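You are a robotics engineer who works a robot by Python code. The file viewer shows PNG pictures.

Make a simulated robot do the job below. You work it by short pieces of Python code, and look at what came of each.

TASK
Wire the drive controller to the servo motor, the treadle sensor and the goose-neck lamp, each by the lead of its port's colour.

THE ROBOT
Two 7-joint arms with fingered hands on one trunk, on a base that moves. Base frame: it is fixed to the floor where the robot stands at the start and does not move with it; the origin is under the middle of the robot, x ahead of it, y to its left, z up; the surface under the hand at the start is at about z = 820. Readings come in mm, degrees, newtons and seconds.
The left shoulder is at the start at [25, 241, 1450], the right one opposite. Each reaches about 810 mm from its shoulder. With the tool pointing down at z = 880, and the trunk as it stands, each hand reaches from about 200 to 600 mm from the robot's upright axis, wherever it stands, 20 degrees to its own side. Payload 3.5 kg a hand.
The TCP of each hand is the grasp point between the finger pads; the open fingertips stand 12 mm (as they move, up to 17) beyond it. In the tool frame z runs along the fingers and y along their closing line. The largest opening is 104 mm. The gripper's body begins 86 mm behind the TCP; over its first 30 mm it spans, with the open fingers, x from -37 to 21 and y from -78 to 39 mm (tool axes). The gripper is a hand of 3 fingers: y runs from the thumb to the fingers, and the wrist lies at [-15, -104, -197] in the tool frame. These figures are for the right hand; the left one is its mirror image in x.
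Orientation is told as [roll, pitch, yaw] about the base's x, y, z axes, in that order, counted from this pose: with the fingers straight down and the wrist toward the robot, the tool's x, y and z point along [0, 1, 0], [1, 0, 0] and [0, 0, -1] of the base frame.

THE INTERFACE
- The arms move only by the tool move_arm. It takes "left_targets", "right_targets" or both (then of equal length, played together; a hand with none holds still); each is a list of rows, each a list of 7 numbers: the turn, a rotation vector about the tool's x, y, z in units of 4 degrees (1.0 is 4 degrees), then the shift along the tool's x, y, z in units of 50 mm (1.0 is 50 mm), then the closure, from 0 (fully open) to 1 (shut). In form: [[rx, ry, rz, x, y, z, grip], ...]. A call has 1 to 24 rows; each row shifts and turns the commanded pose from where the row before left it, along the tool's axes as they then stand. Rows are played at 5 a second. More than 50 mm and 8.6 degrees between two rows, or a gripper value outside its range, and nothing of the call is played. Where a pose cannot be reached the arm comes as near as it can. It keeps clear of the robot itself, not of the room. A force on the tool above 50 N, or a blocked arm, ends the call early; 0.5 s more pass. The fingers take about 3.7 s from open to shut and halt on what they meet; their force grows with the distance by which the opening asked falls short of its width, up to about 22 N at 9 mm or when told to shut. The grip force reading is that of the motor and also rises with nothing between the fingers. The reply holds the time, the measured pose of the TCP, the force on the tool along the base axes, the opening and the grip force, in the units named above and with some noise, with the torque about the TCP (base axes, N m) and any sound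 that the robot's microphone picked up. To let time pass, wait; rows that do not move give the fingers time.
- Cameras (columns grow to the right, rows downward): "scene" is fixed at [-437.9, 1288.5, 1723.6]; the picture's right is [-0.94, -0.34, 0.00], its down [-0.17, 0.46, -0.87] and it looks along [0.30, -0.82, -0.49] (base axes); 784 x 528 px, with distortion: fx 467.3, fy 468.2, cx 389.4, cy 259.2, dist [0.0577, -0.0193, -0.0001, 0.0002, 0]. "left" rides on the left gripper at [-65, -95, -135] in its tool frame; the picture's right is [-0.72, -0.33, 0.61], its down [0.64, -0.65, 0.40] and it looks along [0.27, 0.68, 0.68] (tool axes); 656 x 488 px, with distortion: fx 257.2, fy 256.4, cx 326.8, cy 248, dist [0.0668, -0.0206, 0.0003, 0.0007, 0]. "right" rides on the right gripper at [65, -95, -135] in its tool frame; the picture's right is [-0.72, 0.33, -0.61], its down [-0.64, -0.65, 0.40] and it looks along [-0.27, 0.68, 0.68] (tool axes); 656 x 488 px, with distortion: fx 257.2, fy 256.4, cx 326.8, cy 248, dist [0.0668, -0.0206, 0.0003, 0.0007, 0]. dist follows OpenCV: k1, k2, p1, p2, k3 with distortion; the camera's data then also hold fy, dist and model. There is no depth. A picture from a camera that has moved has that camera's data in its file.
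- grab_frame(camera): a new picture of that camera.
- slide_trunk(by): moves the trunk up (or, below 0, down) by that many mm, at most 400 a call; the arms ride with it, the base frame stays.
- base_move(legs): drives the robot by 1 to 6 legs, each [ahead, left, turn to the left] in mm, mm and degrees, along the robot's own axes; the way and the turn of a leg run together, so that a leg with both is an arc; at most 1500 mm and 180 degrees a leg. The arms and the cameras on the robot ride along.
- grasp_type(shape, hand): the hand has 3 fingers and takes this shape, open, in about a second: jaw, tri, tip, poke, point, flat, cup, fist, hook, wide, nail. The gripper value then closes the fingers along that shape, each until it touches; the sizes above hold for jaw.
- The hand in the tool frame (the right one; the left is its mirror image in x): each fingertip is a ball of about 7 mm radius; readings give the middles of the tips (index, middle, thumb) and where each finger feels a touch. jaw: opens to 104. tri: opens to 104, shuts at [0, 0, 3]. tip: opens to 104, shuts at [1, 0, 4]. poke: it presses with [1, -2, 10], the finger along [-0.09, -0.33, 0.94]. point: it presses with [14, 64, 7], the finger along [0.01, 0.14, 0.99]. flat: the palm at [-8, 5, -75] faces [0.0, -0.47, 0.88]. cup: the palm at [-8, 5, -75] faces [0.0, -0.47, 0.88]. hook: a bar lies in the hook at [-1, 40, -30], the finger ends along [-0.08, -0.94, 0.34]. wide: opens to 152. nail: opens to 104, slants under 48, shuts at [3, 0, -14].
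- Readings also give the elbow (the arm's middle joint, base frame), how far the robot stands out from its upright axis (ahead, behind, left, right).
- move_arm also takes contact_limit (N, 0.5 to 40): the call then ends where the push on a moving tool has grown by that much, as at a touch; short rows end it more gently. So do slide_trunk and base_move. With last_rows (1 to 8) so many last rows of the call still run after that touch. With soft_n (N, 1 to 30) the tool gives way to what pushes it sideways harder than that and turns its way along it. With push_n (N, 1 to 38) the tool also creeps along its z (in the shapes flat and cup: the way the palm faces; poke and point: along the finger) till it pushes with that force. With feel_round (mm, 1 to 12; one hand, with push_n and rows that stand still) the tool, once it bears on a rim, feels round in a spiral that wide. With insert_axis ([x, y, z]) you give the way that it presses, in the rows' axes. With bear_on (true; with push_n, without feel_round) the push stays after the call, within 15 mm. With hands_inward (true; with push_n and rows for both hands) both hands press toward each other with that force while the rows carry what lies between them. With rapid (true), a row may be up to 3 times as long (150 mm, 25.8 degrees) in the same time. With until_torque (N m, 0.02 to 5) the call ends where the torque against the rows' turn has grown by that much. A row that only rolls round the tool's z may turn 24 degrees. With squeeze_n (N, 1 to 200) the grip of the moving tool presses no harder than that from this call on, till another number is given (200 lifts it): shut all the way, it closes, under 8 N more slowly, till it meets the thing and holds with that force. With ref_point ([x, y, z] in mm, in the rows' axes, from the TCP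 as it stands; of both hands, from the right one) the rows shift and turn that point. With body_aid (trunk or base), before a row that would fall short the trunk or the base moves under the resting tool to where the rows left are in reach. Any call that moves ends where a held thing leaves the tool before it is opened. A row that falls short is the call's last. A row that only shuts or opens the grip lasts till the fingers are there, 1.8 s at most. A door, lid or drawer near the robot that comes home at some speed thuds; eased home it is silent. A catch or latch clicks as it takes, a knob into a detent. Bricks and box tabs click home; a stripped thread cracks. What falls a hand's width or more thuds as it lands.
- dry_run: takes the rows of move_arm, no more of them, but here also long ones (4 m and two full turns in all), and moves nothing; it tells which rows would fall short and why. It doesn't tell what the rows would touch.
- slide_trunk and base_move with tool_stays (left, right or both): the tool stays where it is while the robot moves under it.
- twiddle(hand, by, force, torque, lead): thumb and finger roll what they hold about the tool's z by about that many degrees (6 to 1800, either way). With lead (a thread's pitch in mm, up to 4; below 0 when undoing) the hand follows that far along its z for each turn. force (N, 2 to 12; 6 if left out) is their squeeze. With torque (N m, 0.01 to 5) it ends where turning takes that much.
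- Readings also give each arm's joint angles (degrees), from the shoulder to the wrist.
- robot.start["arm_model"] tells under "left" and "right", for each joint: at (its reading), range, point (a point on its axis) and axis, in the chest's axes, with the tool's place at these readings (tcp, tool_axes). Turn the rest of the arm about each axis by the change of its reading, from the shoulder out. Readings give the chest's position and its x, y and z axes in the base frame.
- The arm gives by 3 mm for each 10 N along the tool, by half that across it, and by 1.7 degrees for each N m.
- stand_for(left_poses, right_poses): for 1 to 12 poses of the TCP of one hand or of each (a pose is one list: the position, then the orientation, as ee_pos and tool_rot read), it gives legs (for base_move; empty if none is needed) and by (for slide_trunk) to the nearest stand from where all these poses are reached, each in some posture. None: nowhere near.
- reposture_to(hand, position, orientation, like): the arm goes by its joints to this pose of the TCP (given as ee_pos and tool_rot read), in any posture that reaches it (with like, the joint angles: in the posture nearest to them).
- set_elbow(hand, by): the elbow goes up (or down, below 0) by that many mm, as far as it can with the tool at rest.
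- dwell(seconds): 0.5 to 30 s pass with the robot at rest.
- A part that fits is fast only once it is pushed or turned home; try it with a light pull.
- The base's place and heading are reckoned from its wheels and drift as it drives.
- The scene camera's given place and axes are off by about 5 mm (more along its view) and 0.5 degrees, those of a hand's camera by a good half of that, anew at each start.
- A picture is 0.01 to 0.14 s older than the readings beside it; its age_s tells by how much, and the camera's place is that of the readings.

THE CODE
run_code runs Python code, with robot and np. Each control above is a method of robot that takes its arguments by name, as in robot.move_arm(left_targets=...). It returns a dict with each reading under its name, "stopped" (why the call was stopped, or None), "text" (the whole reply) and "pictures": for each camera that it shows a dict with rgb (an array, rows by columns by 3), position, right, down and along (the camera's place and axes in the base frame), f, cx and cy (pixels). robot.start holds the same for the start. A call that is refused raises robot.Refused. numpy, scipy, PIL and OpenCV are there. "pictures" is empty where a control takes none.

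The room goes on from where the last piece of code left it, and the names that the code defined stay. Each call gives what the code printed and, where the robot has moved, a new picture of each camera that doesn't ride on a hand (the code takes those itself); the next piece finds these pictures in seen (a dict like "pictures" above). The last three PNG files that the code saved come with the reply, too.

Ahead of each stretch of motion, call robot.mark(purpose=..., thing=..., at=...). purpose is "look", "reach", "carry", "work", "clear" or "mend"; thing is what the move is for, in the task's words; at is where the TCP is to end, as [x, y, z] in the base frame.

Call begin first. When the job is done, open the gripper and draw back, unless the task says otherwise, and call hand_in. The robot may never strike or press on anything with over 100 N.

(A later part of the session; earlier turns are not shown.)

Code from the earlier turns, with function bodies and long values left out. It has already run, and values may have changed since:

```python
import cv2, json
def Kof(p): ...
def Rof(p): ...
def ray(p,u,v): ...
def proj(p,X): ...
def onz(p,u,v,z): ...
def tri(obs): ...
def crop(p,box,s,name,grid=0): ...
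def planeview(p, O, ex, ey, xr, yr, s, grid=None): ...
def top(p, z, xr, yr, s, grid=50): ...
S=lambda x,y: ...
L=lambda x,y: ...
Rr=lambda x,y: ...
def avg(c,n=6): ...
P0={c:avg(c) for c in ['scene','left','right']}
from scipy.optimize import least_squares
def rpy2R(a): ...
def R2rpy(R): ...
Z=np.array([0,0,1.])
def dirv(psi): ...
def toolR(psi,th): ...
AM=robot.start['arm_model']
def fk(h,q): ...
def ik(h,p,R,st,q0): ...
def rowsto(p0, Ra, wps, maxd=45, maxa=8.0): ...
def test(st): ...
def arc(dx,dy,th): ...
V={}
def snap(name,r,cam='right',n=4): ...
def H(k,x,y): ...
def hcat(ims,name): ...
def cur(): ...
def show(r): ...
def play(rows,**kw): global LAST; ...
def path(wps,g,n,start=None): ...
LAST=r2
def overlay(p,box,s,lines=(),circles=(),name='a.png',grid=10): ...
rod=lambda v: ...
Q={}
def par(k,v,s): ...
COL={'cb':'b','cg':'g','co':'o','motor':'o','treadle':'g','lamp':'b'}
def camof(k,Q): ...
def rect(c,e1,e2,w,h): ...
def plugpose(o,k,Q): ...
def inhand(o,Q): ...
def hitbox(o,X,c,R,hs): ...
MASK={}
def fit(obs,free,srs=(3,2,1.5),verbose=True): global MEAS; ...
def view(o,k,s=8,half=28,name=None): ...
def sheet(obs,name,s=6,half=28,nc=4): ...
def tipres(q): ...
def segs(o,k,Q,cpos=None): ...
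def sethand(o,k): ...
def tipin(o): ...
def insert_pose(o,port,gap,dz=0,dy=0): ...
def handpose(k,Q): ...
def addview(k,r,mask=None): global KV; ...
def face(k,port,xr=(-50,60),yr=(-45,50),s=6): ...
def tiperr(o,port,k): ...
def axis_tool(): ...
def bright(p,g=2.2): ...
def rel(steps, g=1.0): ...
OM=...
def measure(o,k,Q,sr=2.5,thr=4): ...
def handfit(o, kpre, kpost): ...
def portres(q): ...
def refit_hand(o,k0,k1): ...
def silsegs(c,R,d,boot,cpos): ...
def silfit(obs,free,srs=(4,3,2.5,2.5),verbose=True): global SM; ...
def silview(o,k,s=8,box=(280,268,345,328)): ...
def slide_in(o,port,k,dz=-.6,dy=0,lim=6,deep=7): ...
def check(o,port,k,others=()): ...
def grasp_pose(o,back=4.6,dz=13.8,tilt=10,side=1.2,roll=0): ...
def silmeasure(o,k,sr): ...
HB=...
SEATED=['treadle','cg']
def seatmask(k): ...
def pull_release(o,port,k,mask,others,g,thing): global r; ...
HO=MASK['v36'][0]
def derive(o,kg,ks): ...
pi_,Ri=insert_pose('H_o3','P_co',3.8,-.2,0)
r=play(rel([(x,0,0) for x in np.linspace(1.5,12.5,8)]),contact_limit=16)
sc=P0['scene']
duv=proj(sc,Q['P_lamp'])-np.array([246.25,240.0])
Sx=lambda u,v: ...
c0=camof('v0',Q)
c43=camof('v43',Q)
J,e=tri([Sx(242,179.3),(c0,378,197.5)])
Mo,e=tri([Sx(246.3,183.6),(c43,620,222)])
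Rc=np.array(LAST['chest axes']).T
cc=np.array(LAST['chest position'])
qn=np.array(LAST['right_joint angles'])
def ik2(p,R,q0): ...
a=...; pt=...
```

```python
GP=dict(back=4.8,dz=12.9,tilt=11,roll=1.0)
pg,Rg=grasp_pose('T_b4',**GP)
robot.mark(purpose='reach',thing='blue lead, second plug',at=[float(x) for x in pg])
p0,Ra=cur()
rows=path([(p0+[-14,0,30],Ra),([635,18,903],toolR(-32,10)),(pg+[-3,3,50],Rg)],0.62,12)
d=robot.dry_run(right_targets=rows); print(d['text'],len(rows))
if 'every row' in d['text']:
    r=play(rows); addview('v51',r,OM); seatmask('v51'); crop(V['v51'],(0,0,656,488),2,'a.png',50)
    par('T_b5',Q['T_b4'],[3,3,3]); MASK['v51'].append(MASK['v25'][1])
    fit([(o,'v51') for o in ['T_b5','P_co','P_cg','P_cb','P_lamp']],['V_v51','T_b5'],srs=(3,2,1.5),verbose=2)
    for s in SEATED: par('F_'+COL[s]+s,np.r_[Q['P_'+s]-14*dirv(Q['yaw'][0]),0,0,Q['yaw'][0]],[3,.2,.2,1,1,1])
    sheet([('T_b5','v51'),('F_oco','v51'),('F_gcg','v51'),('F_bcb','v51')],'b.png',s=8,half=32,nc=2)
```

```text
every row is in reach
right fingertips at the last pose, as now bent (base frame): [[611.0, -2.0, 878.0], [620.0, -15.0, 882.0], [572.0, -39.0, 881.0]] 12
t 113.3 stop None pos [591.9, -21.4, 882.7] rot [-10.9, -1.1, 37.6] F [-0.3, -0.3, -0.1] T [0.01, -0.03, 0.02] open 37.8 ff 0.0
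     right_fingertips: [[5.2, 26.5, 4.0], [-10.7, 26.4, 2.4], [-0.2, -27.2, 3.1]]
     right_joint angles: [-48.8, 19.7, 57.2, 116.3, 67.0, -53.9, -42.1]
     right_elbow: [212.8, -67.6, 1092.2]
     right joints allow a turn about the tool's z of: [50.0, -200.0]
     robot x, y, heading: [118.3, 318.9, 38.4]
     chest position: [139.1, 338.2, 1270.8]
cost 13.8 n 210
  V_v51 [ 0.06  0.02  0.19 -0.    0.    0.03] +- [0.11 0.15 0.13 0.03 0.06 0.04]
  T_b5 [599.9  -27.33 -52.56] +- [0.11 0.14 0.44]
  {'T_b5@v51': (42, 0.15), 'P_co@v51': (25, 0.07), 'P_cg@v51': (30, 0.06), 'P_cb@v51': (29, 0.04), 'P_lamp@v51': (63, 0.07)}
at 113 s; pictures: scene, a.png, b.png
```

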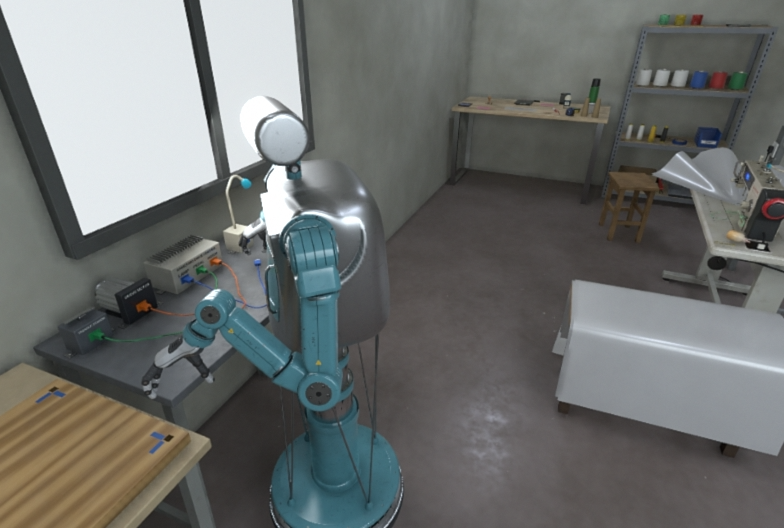

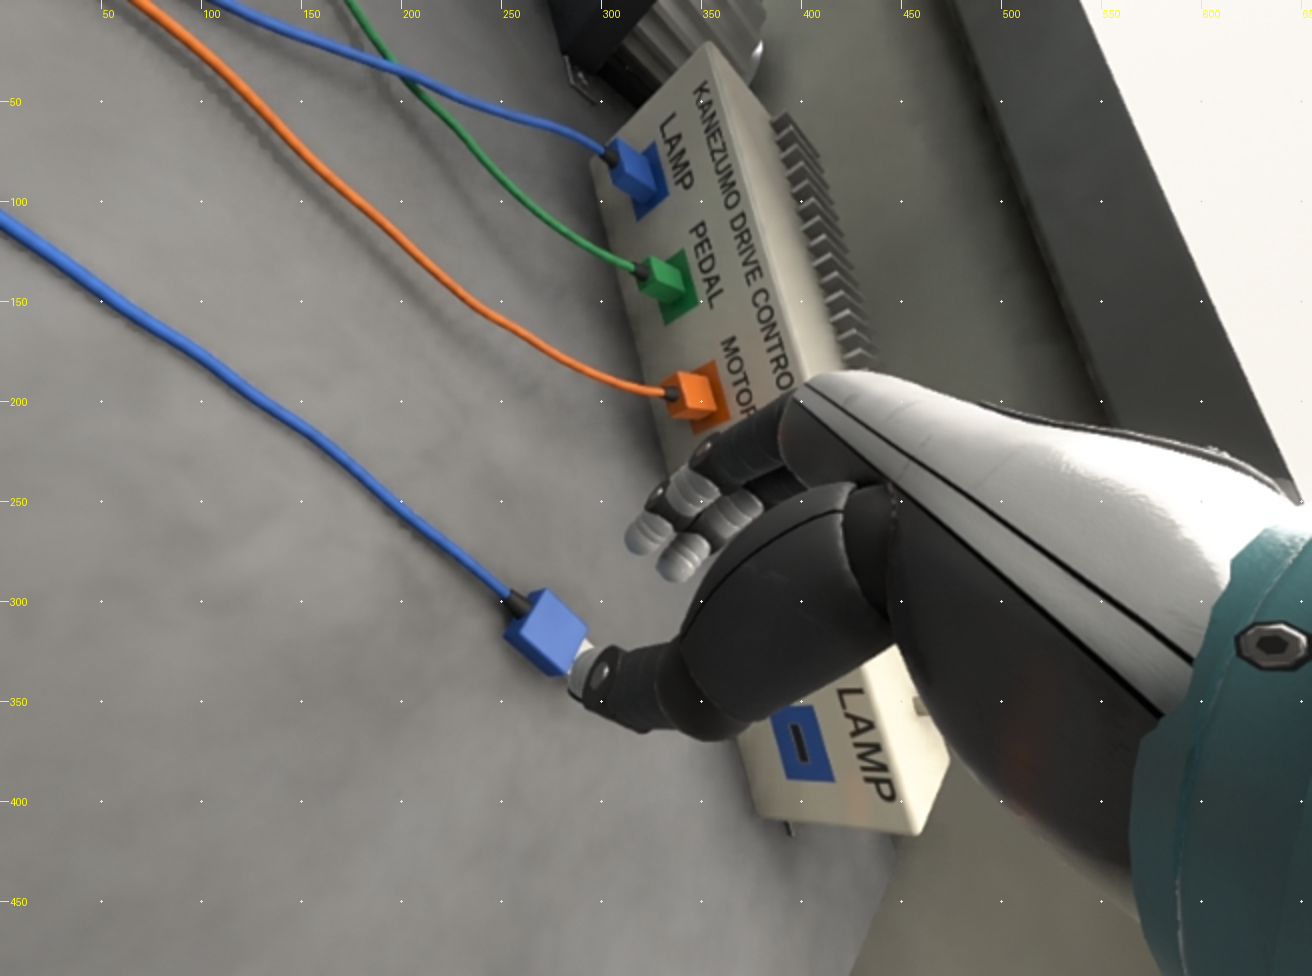

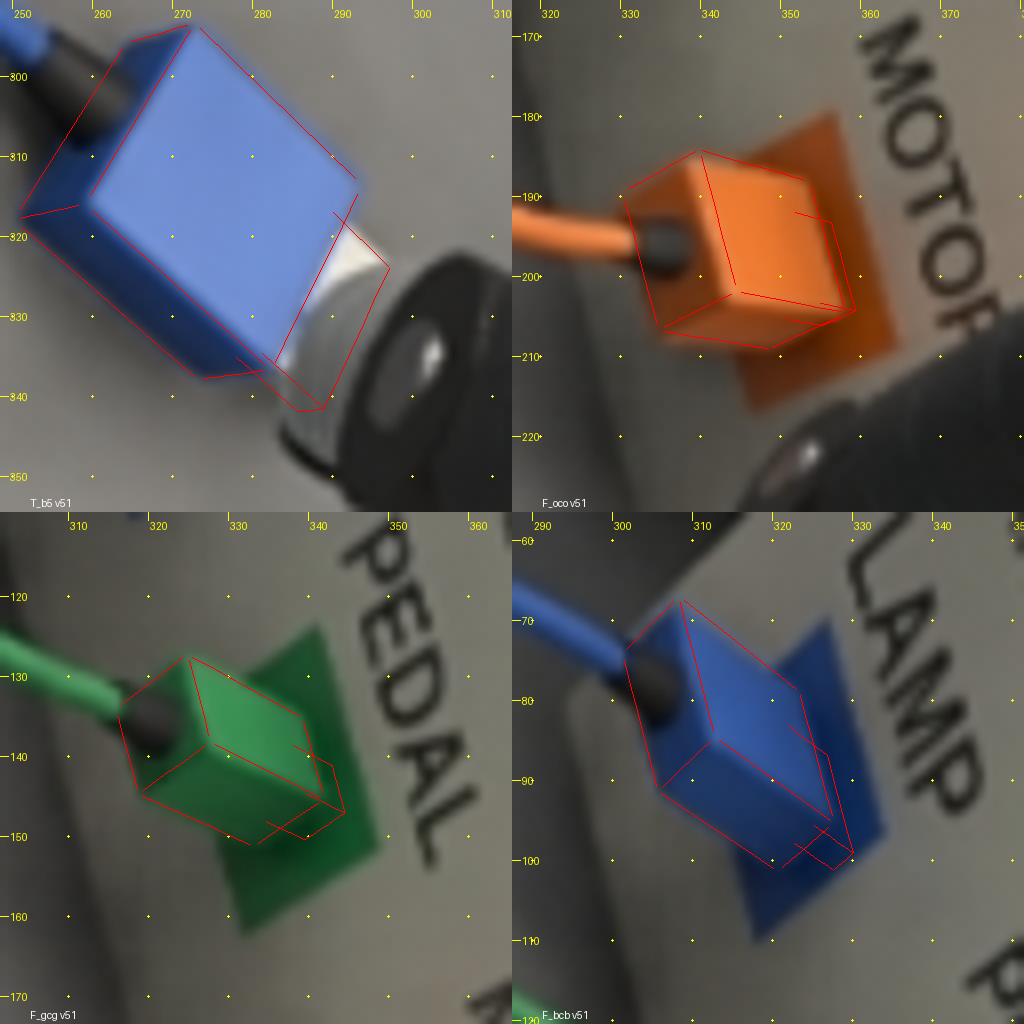

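```python
pg,Rg=grasp_pose('T_b5',**GP); print(pg)
r=play(path([(pg+[0,0,14],Rg),(pg,Rg)],0.68,6,start=handpose('v51',Q))); addview('v52',r,MASK['v26'][0]); seatmask('v52')
PP=['P_co','P_cg','P_cb','P_lamp']
fit([(o,'v52') for o in PP],['V_v52'],srs=(3,2,1.5),verbose=2)
e=handpose('v52',Q)[0]-pg; print(e); derive('b5','v52',['v52'])
if np.linalg.norm(e)<3:
    t52,R52=handpose('v52',Q); tg=pg.copy(); tg[2]=t52[2]-(0.2 if r['right_ft_force'][2]>1 else max(0.2,e[2]))
    r=play(rowsto(t52,R52,[(tg,Rg,0.74)])+[[0,0,0,0,0,0,1.0]]*2); addview('v53',r,HB); seatmask('v53')
    fit([(o,'v53') for o in PP],['V_v53'],verbose=2)
    derive('b5','v53',['v53'])
    hcat([view('T_b5','v52',8,45),silview('H_b5','v53')],'a.png')
```

```text
[596.03 -24.25 832.9 ]
t 114.8 stop None pos [596.0, -23.6, 833.4] rot [-10.9, -0.9, 37.4] F [-0.7, 0.4, 0.9] T [0.02, -0.01, 0.02] open 33.6 ff 0.0
     right_fingertips: [[5.8, 22.7, 4.2], [-11.1, 23.8, 4.1], [0.4, -25.1, 2.8]]
     right_touch: [[10.4, 24.2, 12.0], -, -]
     right_joint angles: [-44.8, 19.1, 51.4, 108.3, 65.6, -48.7, -47.5]
     right_elbow: [224.3, -57.1, 1076.8]
     right joints allow a turn about the tool's z of: [40.0, -200.0]
     robot x, y, heading: [118.3, 318.9, 38.4]
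     chest position: [139.1, 338.3, 1270.8]
cost 10.1 n 205
  V_v52 [ 0.23 -0.09 -0.13  0.12  0.01 -0.03] +- [0.09 0.13 0.12 0.02 0.06 0.04]
  {'P_co@v52': (25, 0.05), 'P_cg@v52': (38, 0.06), 'P_cb@v52': (36, 0.04), 'P_lamp@v52': (88, 0.05)}
[0.11 0.45 1.09]
[-3.51  0.72  8.77 -0.98  0.78  0.2 ]
cost 2.4 46 [('H_b5', array([-3.7 ,  0.95,  8.55, -0.7 ,  0.8 , -0.28]), array([0.13, 0.2 , 0.26, 0.45, 0.41, 0.48]))]
t 116.1 stop None pos [597.1, -25.2, 831.9] rot [-11.3, -1.1, 37.3] F [0.0, 0.9, 3.1] T [0.02, -0.05, 0.01] open 23.7 ff 21.8
     right_mean force: [0.57, 0.22, 2.27]
     right_fingertips: [[6.1, 17.0, 3.4], [-11.3, 18.1, 3.0], [0.2, -15.1, 1.0]]
     right_touch: [[5.8, 13.2, 4.2], [-11.2, 12.3, 3.2], [0.0, -9.9, 2.1]]
     right_joint angles: [-44.8, 18.9, 51.3, 108.3, 65.2, -48.3, -47.7]
     right_elbow: [217.5, -55.9, 1072.6]
     right joints allow a turn about the tool's z of: [40.0, -200.0]
     robot x, y, heading: [118.3, 318.9, 38.4]
     chest position: [139.3, 338.5, 1270.8]
cost 8.5 n 211
  V_v53 [-0.51 -0.24  0.09  0.03 -0.   -0.02] +- [0.09 0.12 0.12 0.02 0.06 0.04]
  {'P_co@v53': (31, 0.07), 'P_cg@v53': (38, 0.04), 'P_cb@v53': (37, 0.05), 'P_lamp@v53': (87, 0.06)}
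[-2.81  1.44  7.46 -1.06  1.33  0.16]
cost 12.2 37 [('H_b5', array([-2.68,  1.54,  7.5 , -1.18,  1.28,  0.53]), array([0.14, 0.23, 0.28, 0.46, 0.43, 0.62]))]
at 116 s; pictures: scene, a.png
```

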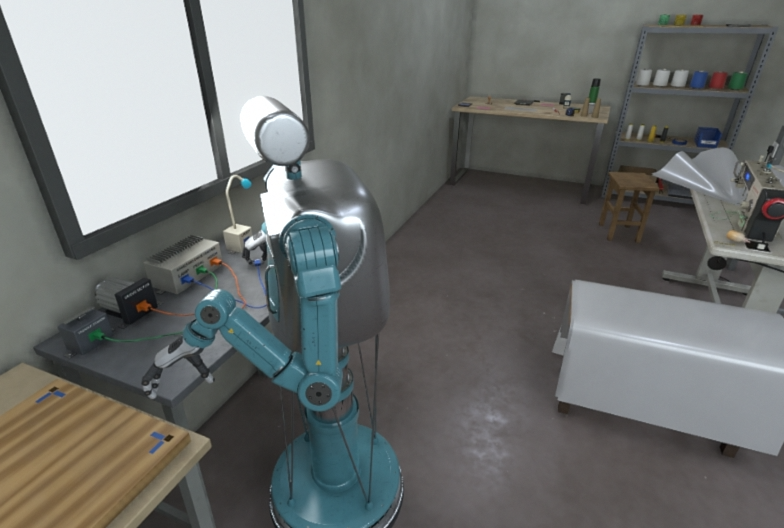

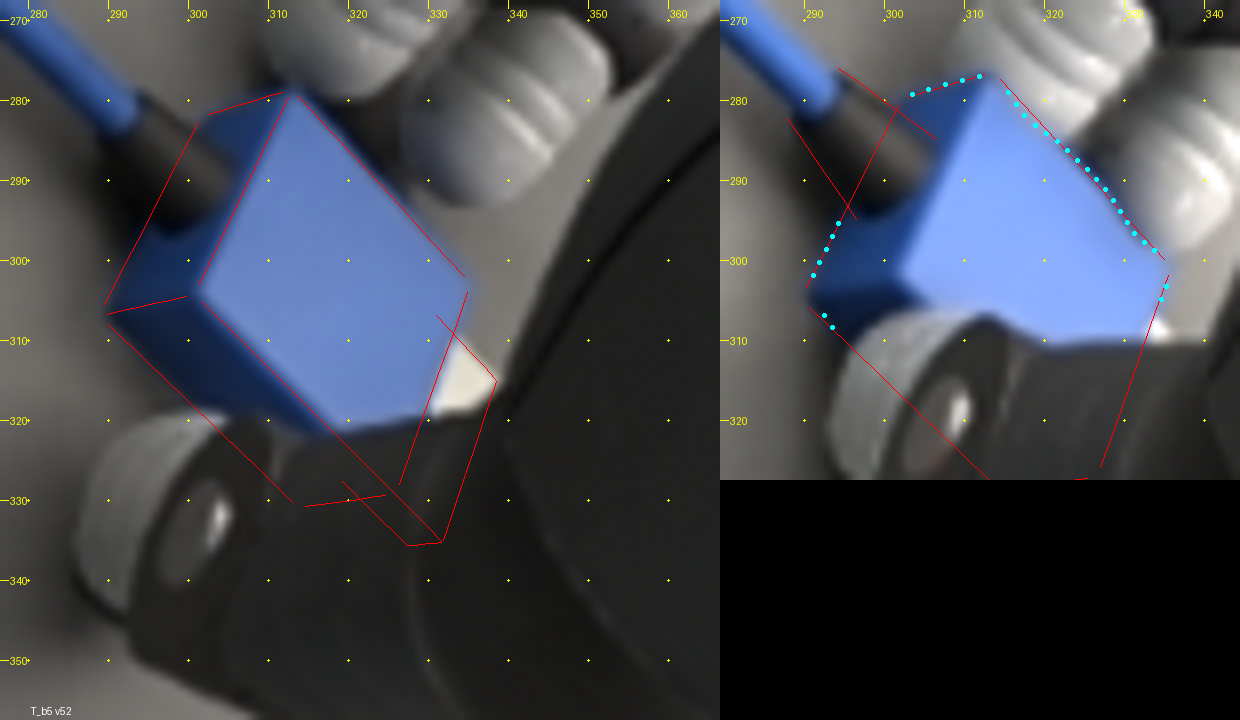

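```python
robot.mark(purpose='carry',thing='blue lead, second plug, to the goose-neck lamp',at=[float(x) for x in insert_pose('H_b5','P_lamp',3)[0]])
pi_,Ri=insert_pose('H_b5','P_lamp',46,5); print(pi_,R2rpy(Ri))
p0,Ra=cur()
rows=path([(p0+[4,-6,24],rod([0,0,3])@Ra),([620,-85,874],toolR(-20,11)),(pi_,Ri)],1.0,12)
d=robot.dry_run(right_targets=rows+rowsto(pi_,Ri,[(*insert_pose('H_b5','P_lamp',-21),1.0)],15)); print(d['text'],len(rows))
if 'every row' in d['text']:
    r=play(rows); addview('v54',r,HB); seatmask('v54'); crop(V['v54'],(0,0,656,488),2,'a.png',50)
    silfit([('H_b5','v54')],['H_b5']); check('H_b5','P_lamp','v54',['P_co','P_cg']); print(Q['V_v54'])
    crop(avg('scene'),(190,160,300,280),8,'c.png')
```

```text
[ 636.39 -118.02  872.03] [-11.28  -1.19  86.51]
every row is in reach
right fingertips at the last pose, as now bent (base frame): [[698.0, -103.0, 862.0], [714.0, -103.0, 866.0], [701.0, -136.0, 865.0]] 12
t 119.1 stop None pos [633.4, -116.7, 871.2] rot [-10.9, -0.8, 86.7] F [-0.1, 0.4, -0.7] T [0.02, -0.03, -0.05] open 21.1 ff 15.7
     right_fingertips: [[6.8, 16.3, 2.5], [-11.4, 17.3, 2.9], [0.0, -16.1, 2.3]]
     right_touch: [[6.4, 11.8, 3.3], [-10.2, 12.6, 3.1], [0.4, -11.2, 2.3]]
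     right_joint angles: [-40.4, 48.9, 56.1, 60.6, 103.5, -84.1, -117.2]
     right_elbow: [362.0, -101.6, 1131.5]
     right joints allow a turn about the tool's z of: [340.0, -80.0]
     robot x, y, heading: [118.3, 318.9, 38.4]
     chest position: [139.4, 338.4, 1270.8]
cost 12.7 44 [('H_b5', array([-2.66,  0.3 ,  7.59, -1.07,  1.32,  0.72]), array([0.14, 0.23, 0.28, 0.46, 0.44, 0.42]))]
rigid (array([-47.04,  -0.89,   4.62]), array([-0.29,  0.43,  0.29]))
seen [-2.7   0.37  7.68 -1.07  1.28  0.71] (array([-46.98,  -0.82,   4.55]), array([-0.29,  0.39,  0.29]))
[ 0.69 -0.74  0.57 -0.   -0.02 -0.02]
at 119 s; pictures: scene, a.png, b.png, c.png
```

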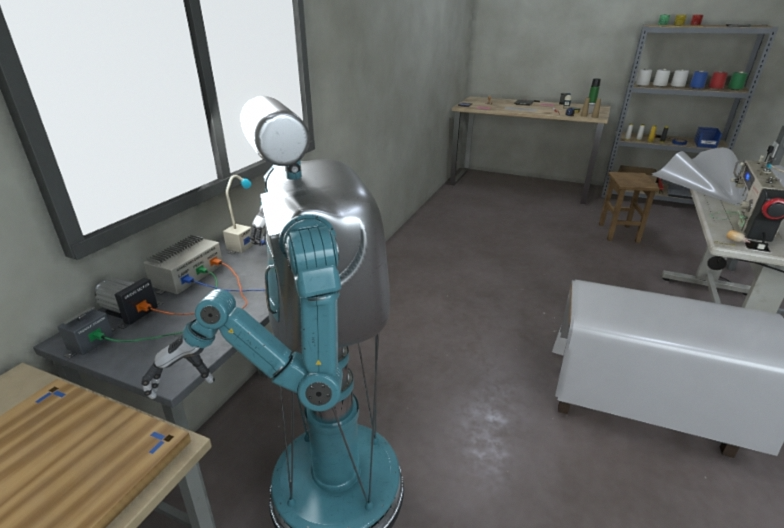

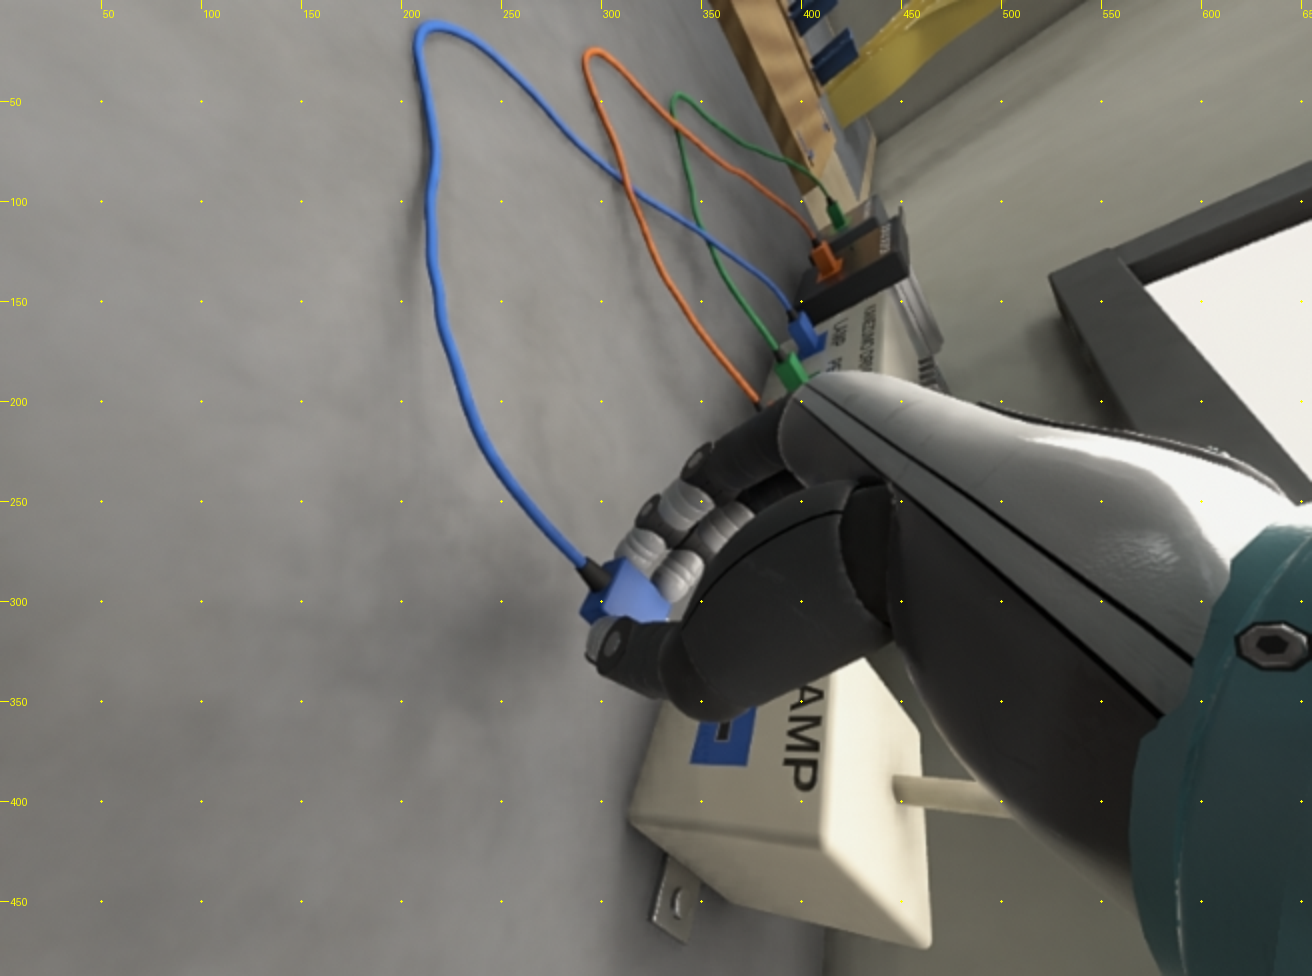

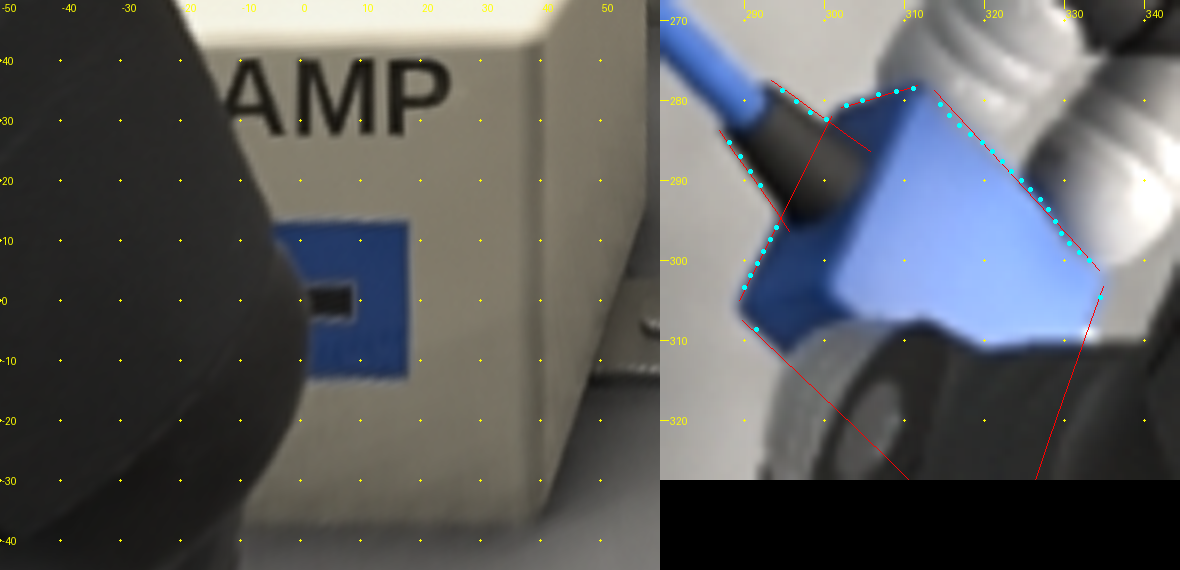

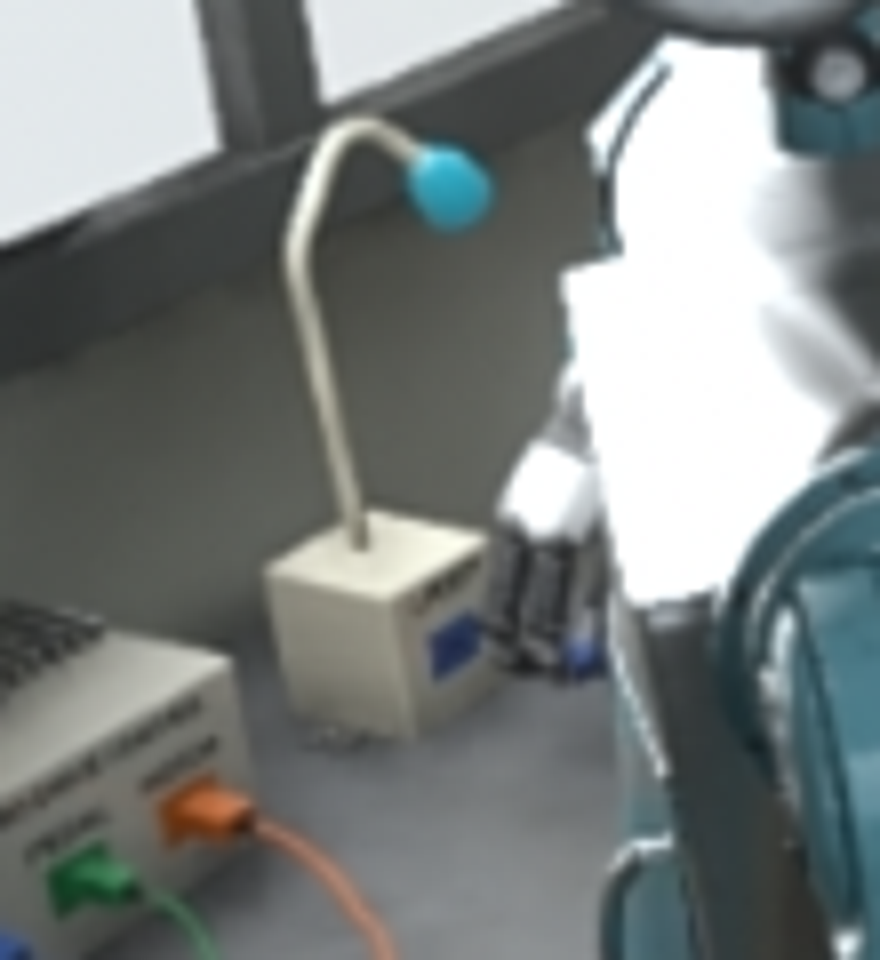

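```python
pi_,Ri=insert_pose('H_b5','P_lamp',3.8,-.1,0)
r=play(path([(pi_,Ri)],1.0,7,start=handpose('v54',Q))); addview('v55',r,HB); seatmask('v55')
silfit([('H_b5','v55')],['H_b5']); check('H_b5','P_lamp','v55',['P_co','P_cg','P_cb']); print(Q['V_v55'])
crop(avg('scene'),(190,160,300,280),8,'c.png'); crop(V['v55'],(0,0,656,488),2,'a.png',50)
```

```text
t 120.8 stop None pos [677.5, -118.8, 867.0] rot [-11.3, -1.1, 86.6] F [-0.4, 0.0, -0.5] T [0.01, 0.0, 0.01] open 21.1 ff 15.7
     right_fingertips: [[6.8, 16.3, 2.5], [-11.4, 17.3, 2.9], [0.0, -16.1, 2.3]]
     right_touch: [[5.0, 11.8, 2.8], [-11.2, 11.6, 2.6], [0.6, -11.0, 1.8]]
     right_joint angles: [-28.5, 56.8, 47.4, 45.3, 103.2, -85.2, -122.0]
     right_elbow: [415.7, -85.3, 1136.1]
     right joints allow a turn about the tool's z of: [310.0, -70.0]
     robot x, y, heading: [118.3, 318.9, 38.4]
     chest position: [139.7, 338.4, 1270.8]
cost 13.2 46 [('H_b5', array([-2.59,  0.31,  7.6 , -1.1 ,  1.33,  0.62]), array([0.14, 0.22, 0.28, 0.46, 0.44, 0.42]))]
rigid (array([-3.96,  0.19,  0.35]), array([0.05, 0.04, 0.08]))
seen [-2.63  0.39  7.7  -1.12  1.3   0.63] (array([-3.9 ,  0.27,  0.27]), array([0.03, 0.01, 0.09]))
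[ 0.66 -0.41  0.66  0.07 -0.01 -0.07]
at 121 s; pictures: scene, b.png, c.png, a.png
```

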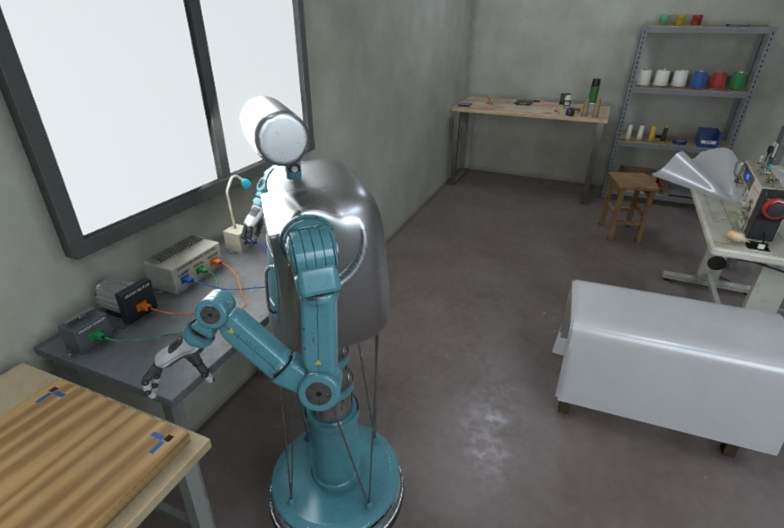

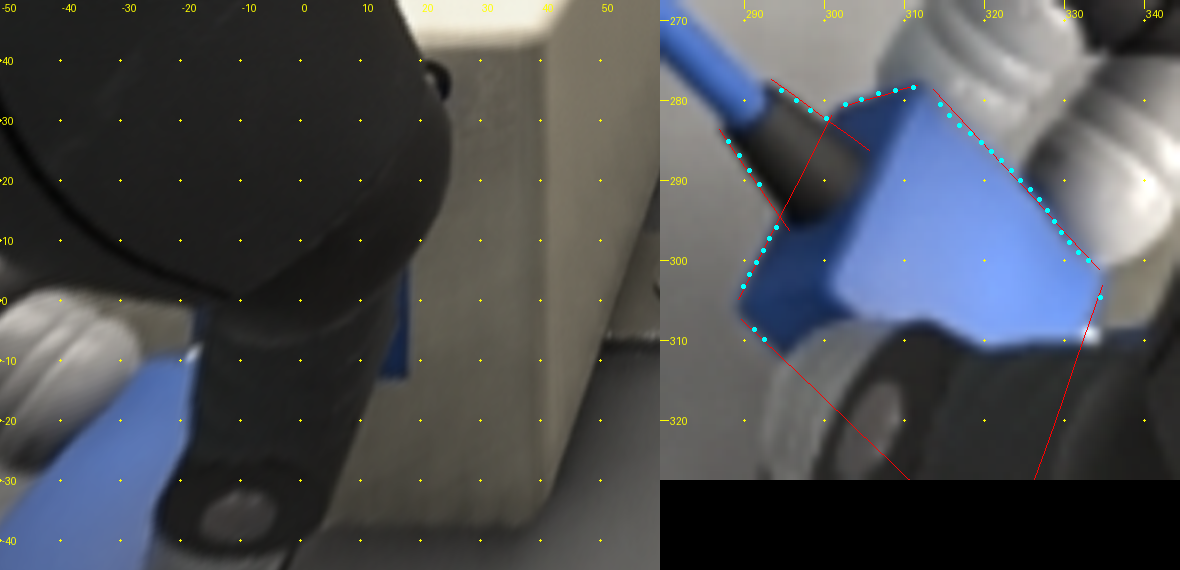

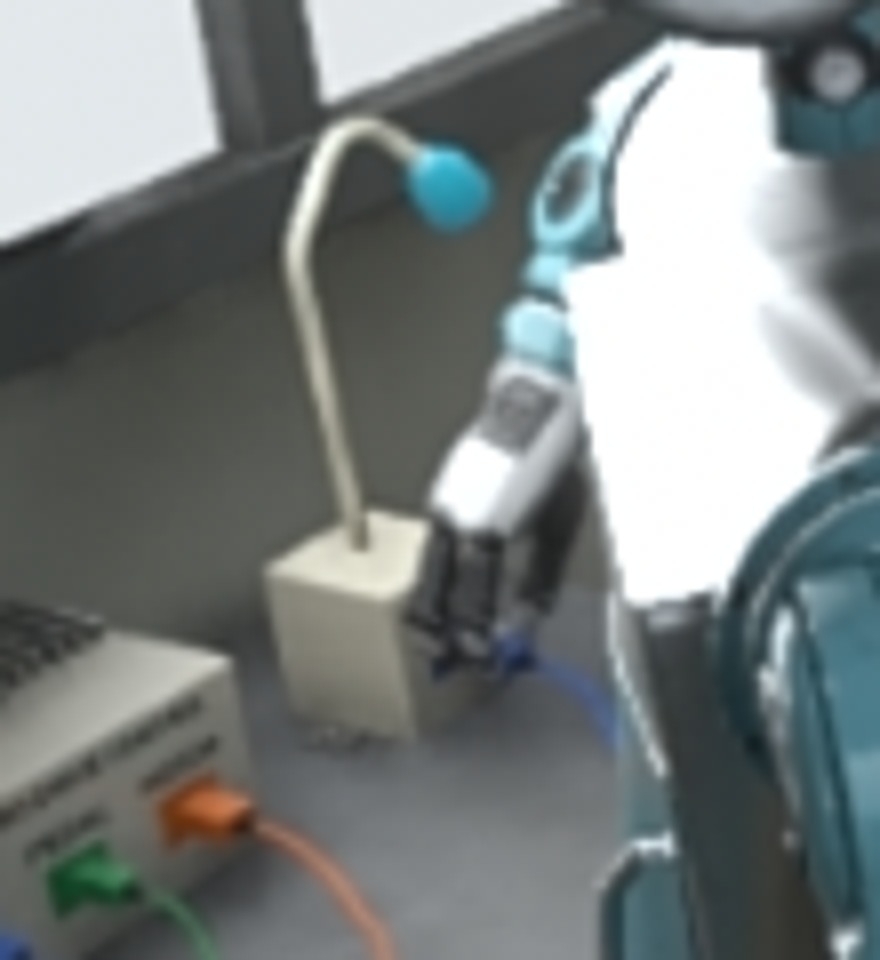

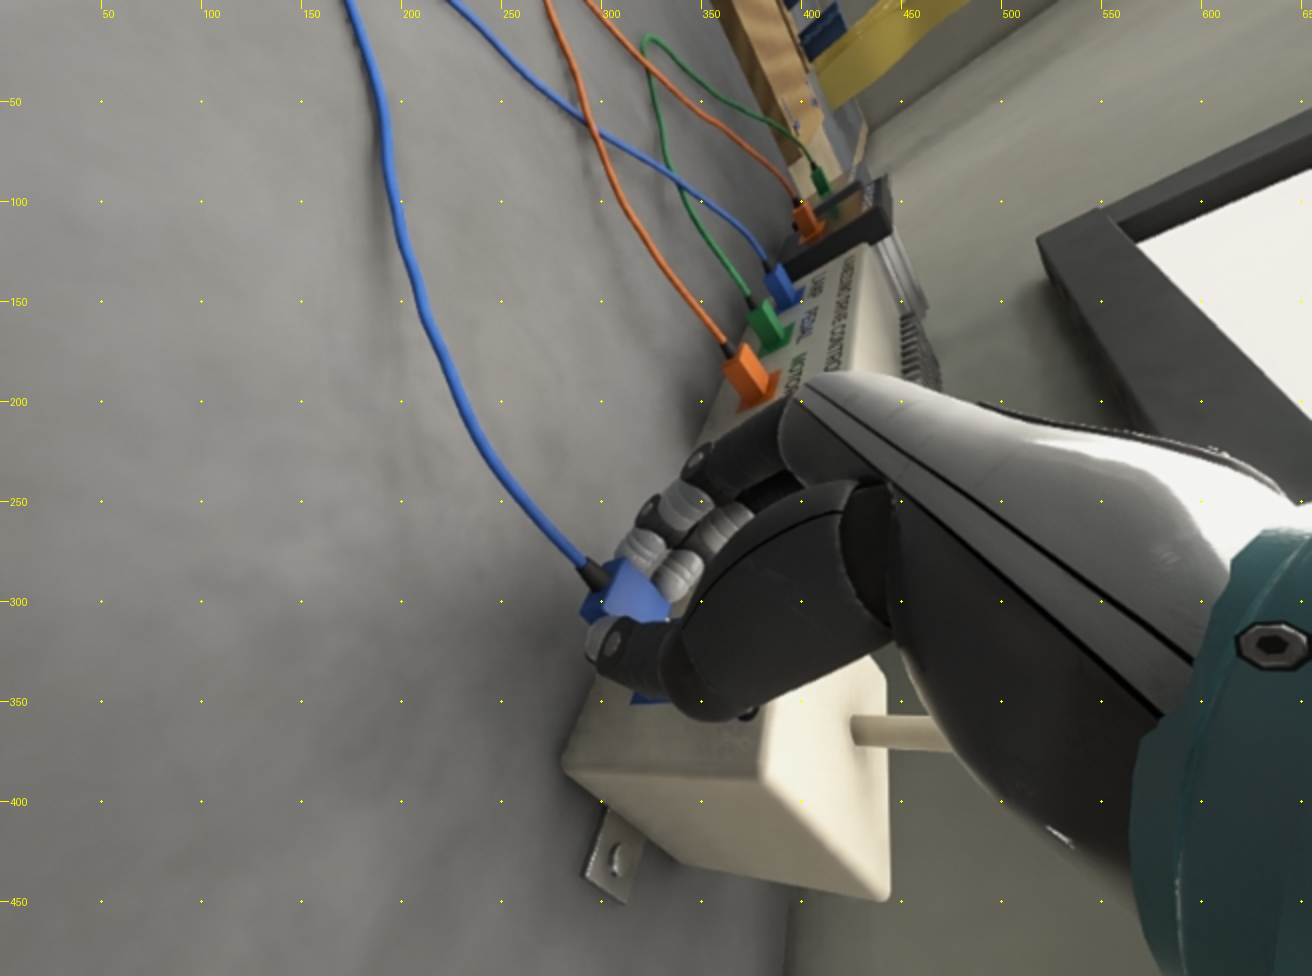

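```python
robot.mark(purpose='work',thing='blue plug into the goose-neck lamp',at=[float(x) for x in insert_pose('H_b5','P_lamp',-10)[0]])
r=slide_in('H_b5','P_lamp','v55',-.15,0); addview('v56',r,HB); seatmask('v56'); check('H_b5','P_lamp','v56',['P_co','P_cg','P_cb'])
```

```text
t 122.9 stop stopped in row 7 (right hand): the force on the tool changed by as much as was asked; the commanded pose now lies on the row's line, as far along as the tool got pos [685.2, -118.7, 867.6] rot [-11.4, -1.3, 86.2] F [1.1, 1.7, 0.2] T [0.02, 0.02, 0.04] open 20.9 ff 21.6
     right_fingertips: [[5.6, 17.6, 3.9], [-10.7, 16.5, 4.3], [1.1, -15.2, 2.8]]
     right_touch: [[4.5, 13.5, 2.6], [-10.6, 12.3, 3.3], [1.0, -10.4, 2.3]]
     right_joint angles: [-25.8, 57.9, 45.6, 42.1, 103.0, -85.4, -123.2]
     right_elbow: [425.1, -83.8, 1135.4]
     right joints allow a turn about the tool's z of: [310.0, -60.0]
     robot x, y, heading: [118.4, 318.9, 38.4]
     chest position: [139.6, 338.5, 1270.8]
     stopped in row 7 (right hand): the force on the tool changed by as much as was asked; the commanded pose now lies on the row's line, as far along as the tool got
rigid (array([ 2.52, -0.13, -0.33]), array([ 0.2 , -0.1 , -0.27]))
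seen [-2.63  0.99  7.72 -1.25  1.51 -0.84] (array([ 2.59, -0.05, -0.51]), array([ 0.07,  0.1 , -1.73]))
at 123 s; pictures: scene, b.png
```

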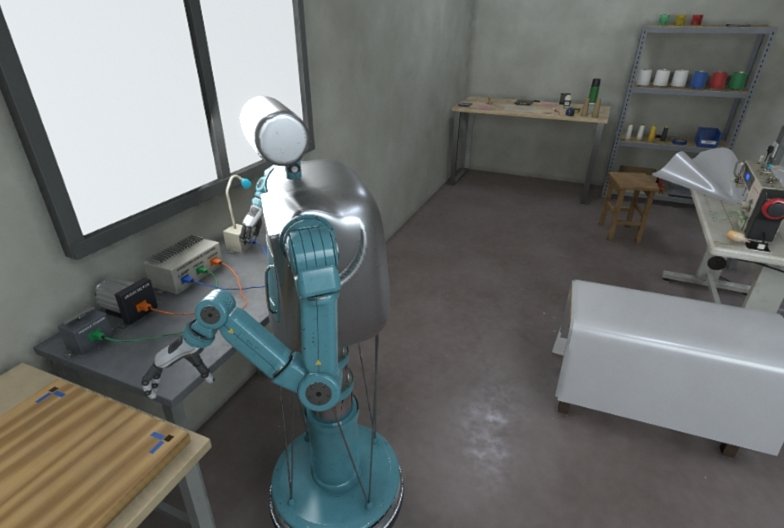

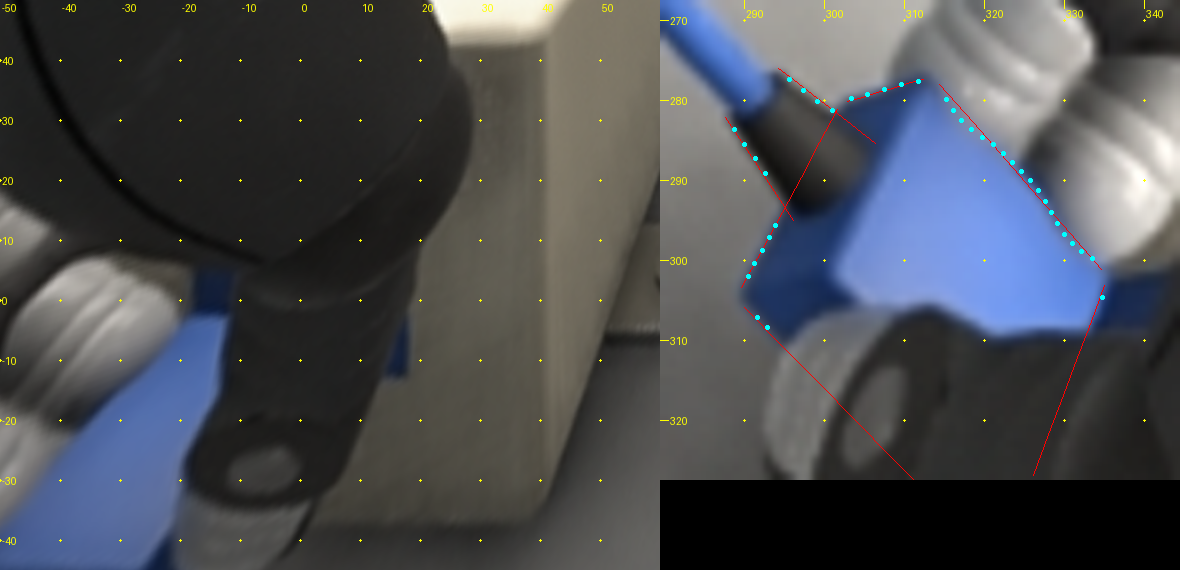

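```python
r=play(rel([(x,0.1,0) for x in np.linspace(1.6,16,10)]),contact_limit=17); addview('v57',r,HB); seatmask('v57'); check('H_b5','P_lamp','v57',['P_co','P_cg','P_cb'])
crop(avg('scene'),(190,160,300,280),8,'c.png')
```

```text
t 125.8 stop stopped in row 10 (right hand): the force on the tool changed by as much as was asked; the commanded pose now lies on the row's line, as far along as the tool got pos [691.4, -119.2, 865.9] rot [-10.6, -1.3, 86.5] F [-6.6, -0.7, 2.4] T [0.02, -0.04, 0.01] open 21.1 ff 21.9
     right_fingertips: [[5.1, 17.1, 2.3], [-11.2, 17.2, 3.1], [1.1, -15.2, 2.8]]
     right_touch: [[6.9, 13.1, 3.2], [-11.2, 12.9, 3.3], [0.6, -9.4, 1.5]]
     right_joint angles: [-18.9, 60.8, 40.5, 34.4, 102.1, -87.2, -125.9]
     right_elbow: [448.9, -72.9, 1142.6]
     right joints allow a turn about the tool's z of: [290.0, -20.0]
     robot x, y, heading: [118.4, 318.9, 38.4]
     chest position: [136.8, 337.8, 1271.1]
     heard: snap
     stopped in row 10 (right hand): the force on the tool changed by as much as was asked; the commanded pose now lies on the row's line, as far along as the tool got
rigid (array([10.26, -0.16, -0.94]), array([0.29, 0.72, 0.12]))
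seen [-1.93  1.36  7.71 -1.3   0.81 -0.26] (array([ 9.64,  0.53, -0.93]), array([ 0.09,  0.21, -0.76]))
at 126 s; pictures: scene, b.png, c.png
```

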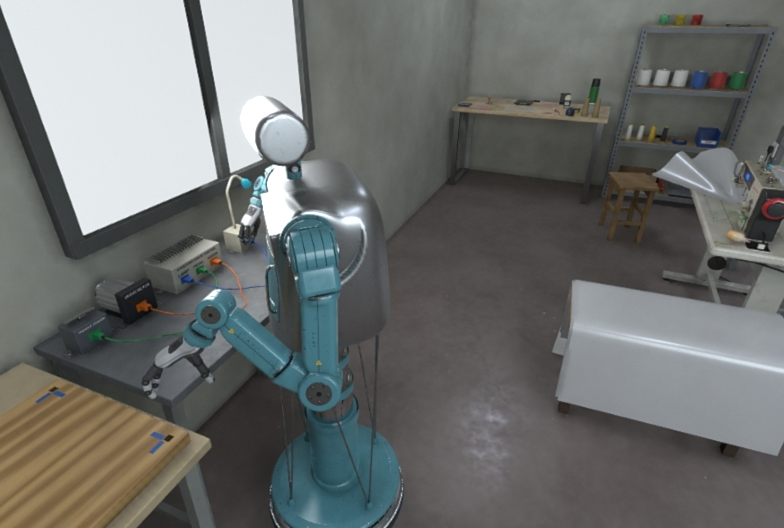

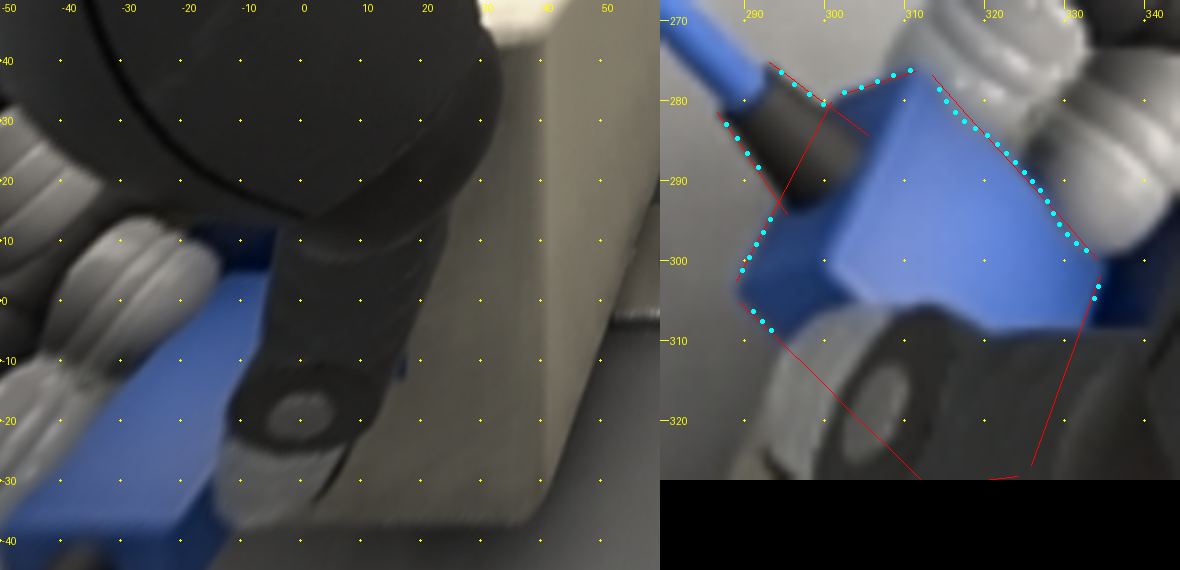

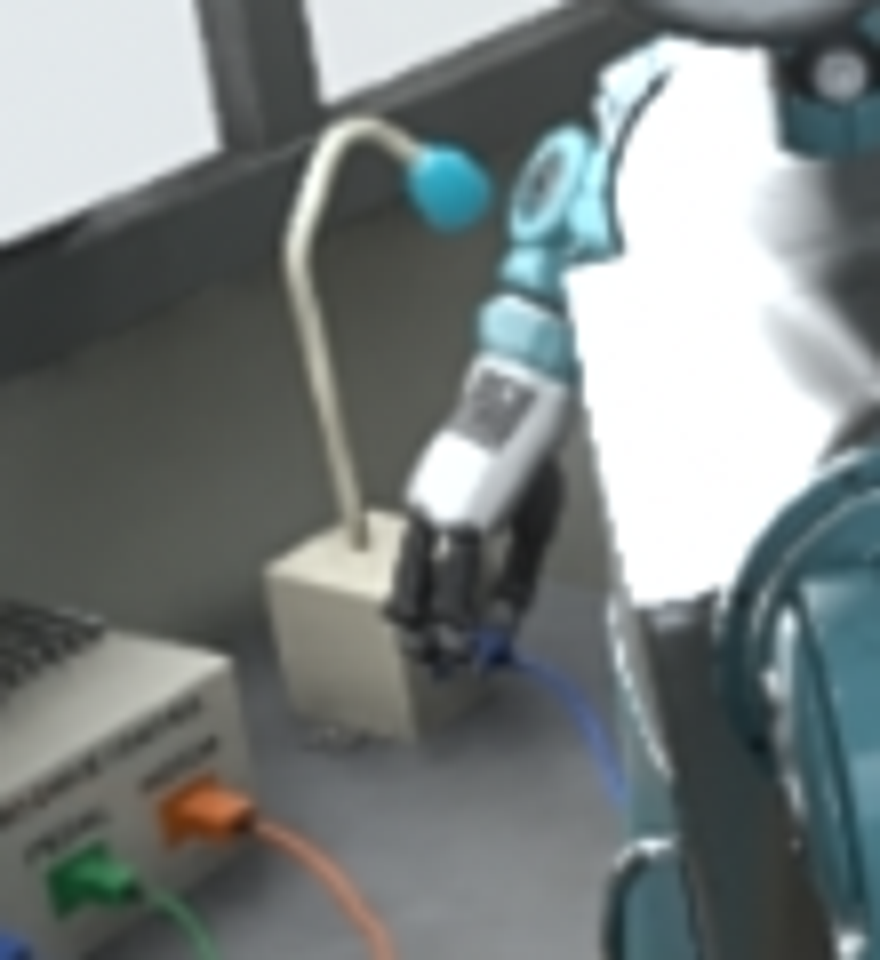

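```python
ok=pull_release('H_b5','P_lamp','v58',HB,['P_co','P_cg','P_cb'],0.62,'blue plug in the goose-neck lamp'); print(ok)
if ok:
    p0,Ra=cur(); pe=[560,-70,975]
    robot.mark(purpose='clear',thing='blue plug in the goose-neck lamp',at=pe)
    rows=path([(p0+[-20,1,26],Ra),(pe,toolR(-30,8))],0.0,14)
    for i in range(3): rows[i][6]=0.62
    d=robot.dry_run(right_targets=rows); print(d['text'],len(rows))
    if 'every row' in d['text']:
        r=play(rows); addview('v59',r); crop(V['v59'],(0,0,656,488),2,'a.png')
        crop(V['v58o'],(200,30,460,370),4,'b.png')
        crop(avg('scene'),(30,160,310,400),4,'c.png')
```

```text
t 127.2 stop None pos [690.2, -119.7, 865.9] rot [-11.7, -1.3, 86.2] F [3.0, -1.4, -0.5] T [0.03, 0.0, -0.04] open 20.9 ff 22.2
     right_mean force: [3.23, -1.52, -0.19]
     right_fingertips: [[5.3, 16.7, 2.4], [-11.2, 17.2, 3.1], [-1.2, -16.1, 1.9]]
     right_touch: [[5.6, 11.4, 2.8], [-12.6, 12.8, 3.4], [-1.3, -10.7, 2.3]]
     right_joint angles: [-23.4, 58.8, 44.3, 39.6, 102.6, -85.6, -124.1]
     right_elbow: [430.7, -76.6, 1137.9]
     right joints allow a turn about the tool's z of: [300.0, -60.0]
     robot x, y, heading: [118.4, 318.9, 38.4]
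     chest position: [139.2, 337.4, 1270.7]
rigid (array([ 8.88, -0.5 , -0.25]), array([ 0.22, -0.31, -0.38]))
seen [-3.45  0.48  7.68 -1.33  2.19  2.24] (array([ 9.73,  0.33, -0.5 ]), array([-0.02,  0.54,  1.24]))
t 128.8 stop None pos [690.3, -119.5, 865.7] rot [-11.6, -1.3, 86.2] F [0.6, 0.2, 0.5] T [-0.02, -0.03, 0.02] open 40.6 ff 0.0
     right_fingertips: [[5.6, 26.2, 3.1], [-10.8, 26.9, 3.7], [0.7, -28.1, 2.0]]
     right_joint angles: [-22.7, 59.1, 43.7, 38.9, 102.5, -85.9, -124.4]
     right_elbow: [437.7, -79.5, 1137.6]
     right joints allow a turn about the tool's z of: [300.0, -30.0]
     robot x, y, heading: [118.3, 318.9, 38.4]
     chest position: [138.8, 337.6, 1270.7]
True
every row is in reach
right fingertips at the last pose, as now bent (base frame): [[568.0, -45.0, 971.0], [583.0, -52.0, 973.0], [546.0, -94.0, 974.0]] 14
t 132.1 stop None pos [559.7, -70.0, 976.9] rot [-8.3, 0.1, 60.2] F [0.3, 0.1, 0.3] T [-0.05, 0.01, 0.02] open 98.4 ff 0.0
     right_fingertips: [[6.0, 58.2, 3.4], [-11.0, 60.1, 4.6], [0.0, -60.0, 0.7]]
     right_joint angles: [-49.5, 24.6, 80.0, 109.5, 92.4, -84.6, -68.8]
     right_elbow: [235.8, -88.8, 1110.4]
     right joints allow a turn about the tool's z of: [350.0, -130.0]
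     robot x, y, heading: [118.3, 318.9, 38.4]
     chest position: [138.8, 337.6, 1270.5]
at 132 s; pictures: scene, a.png, b.png, c.png
```

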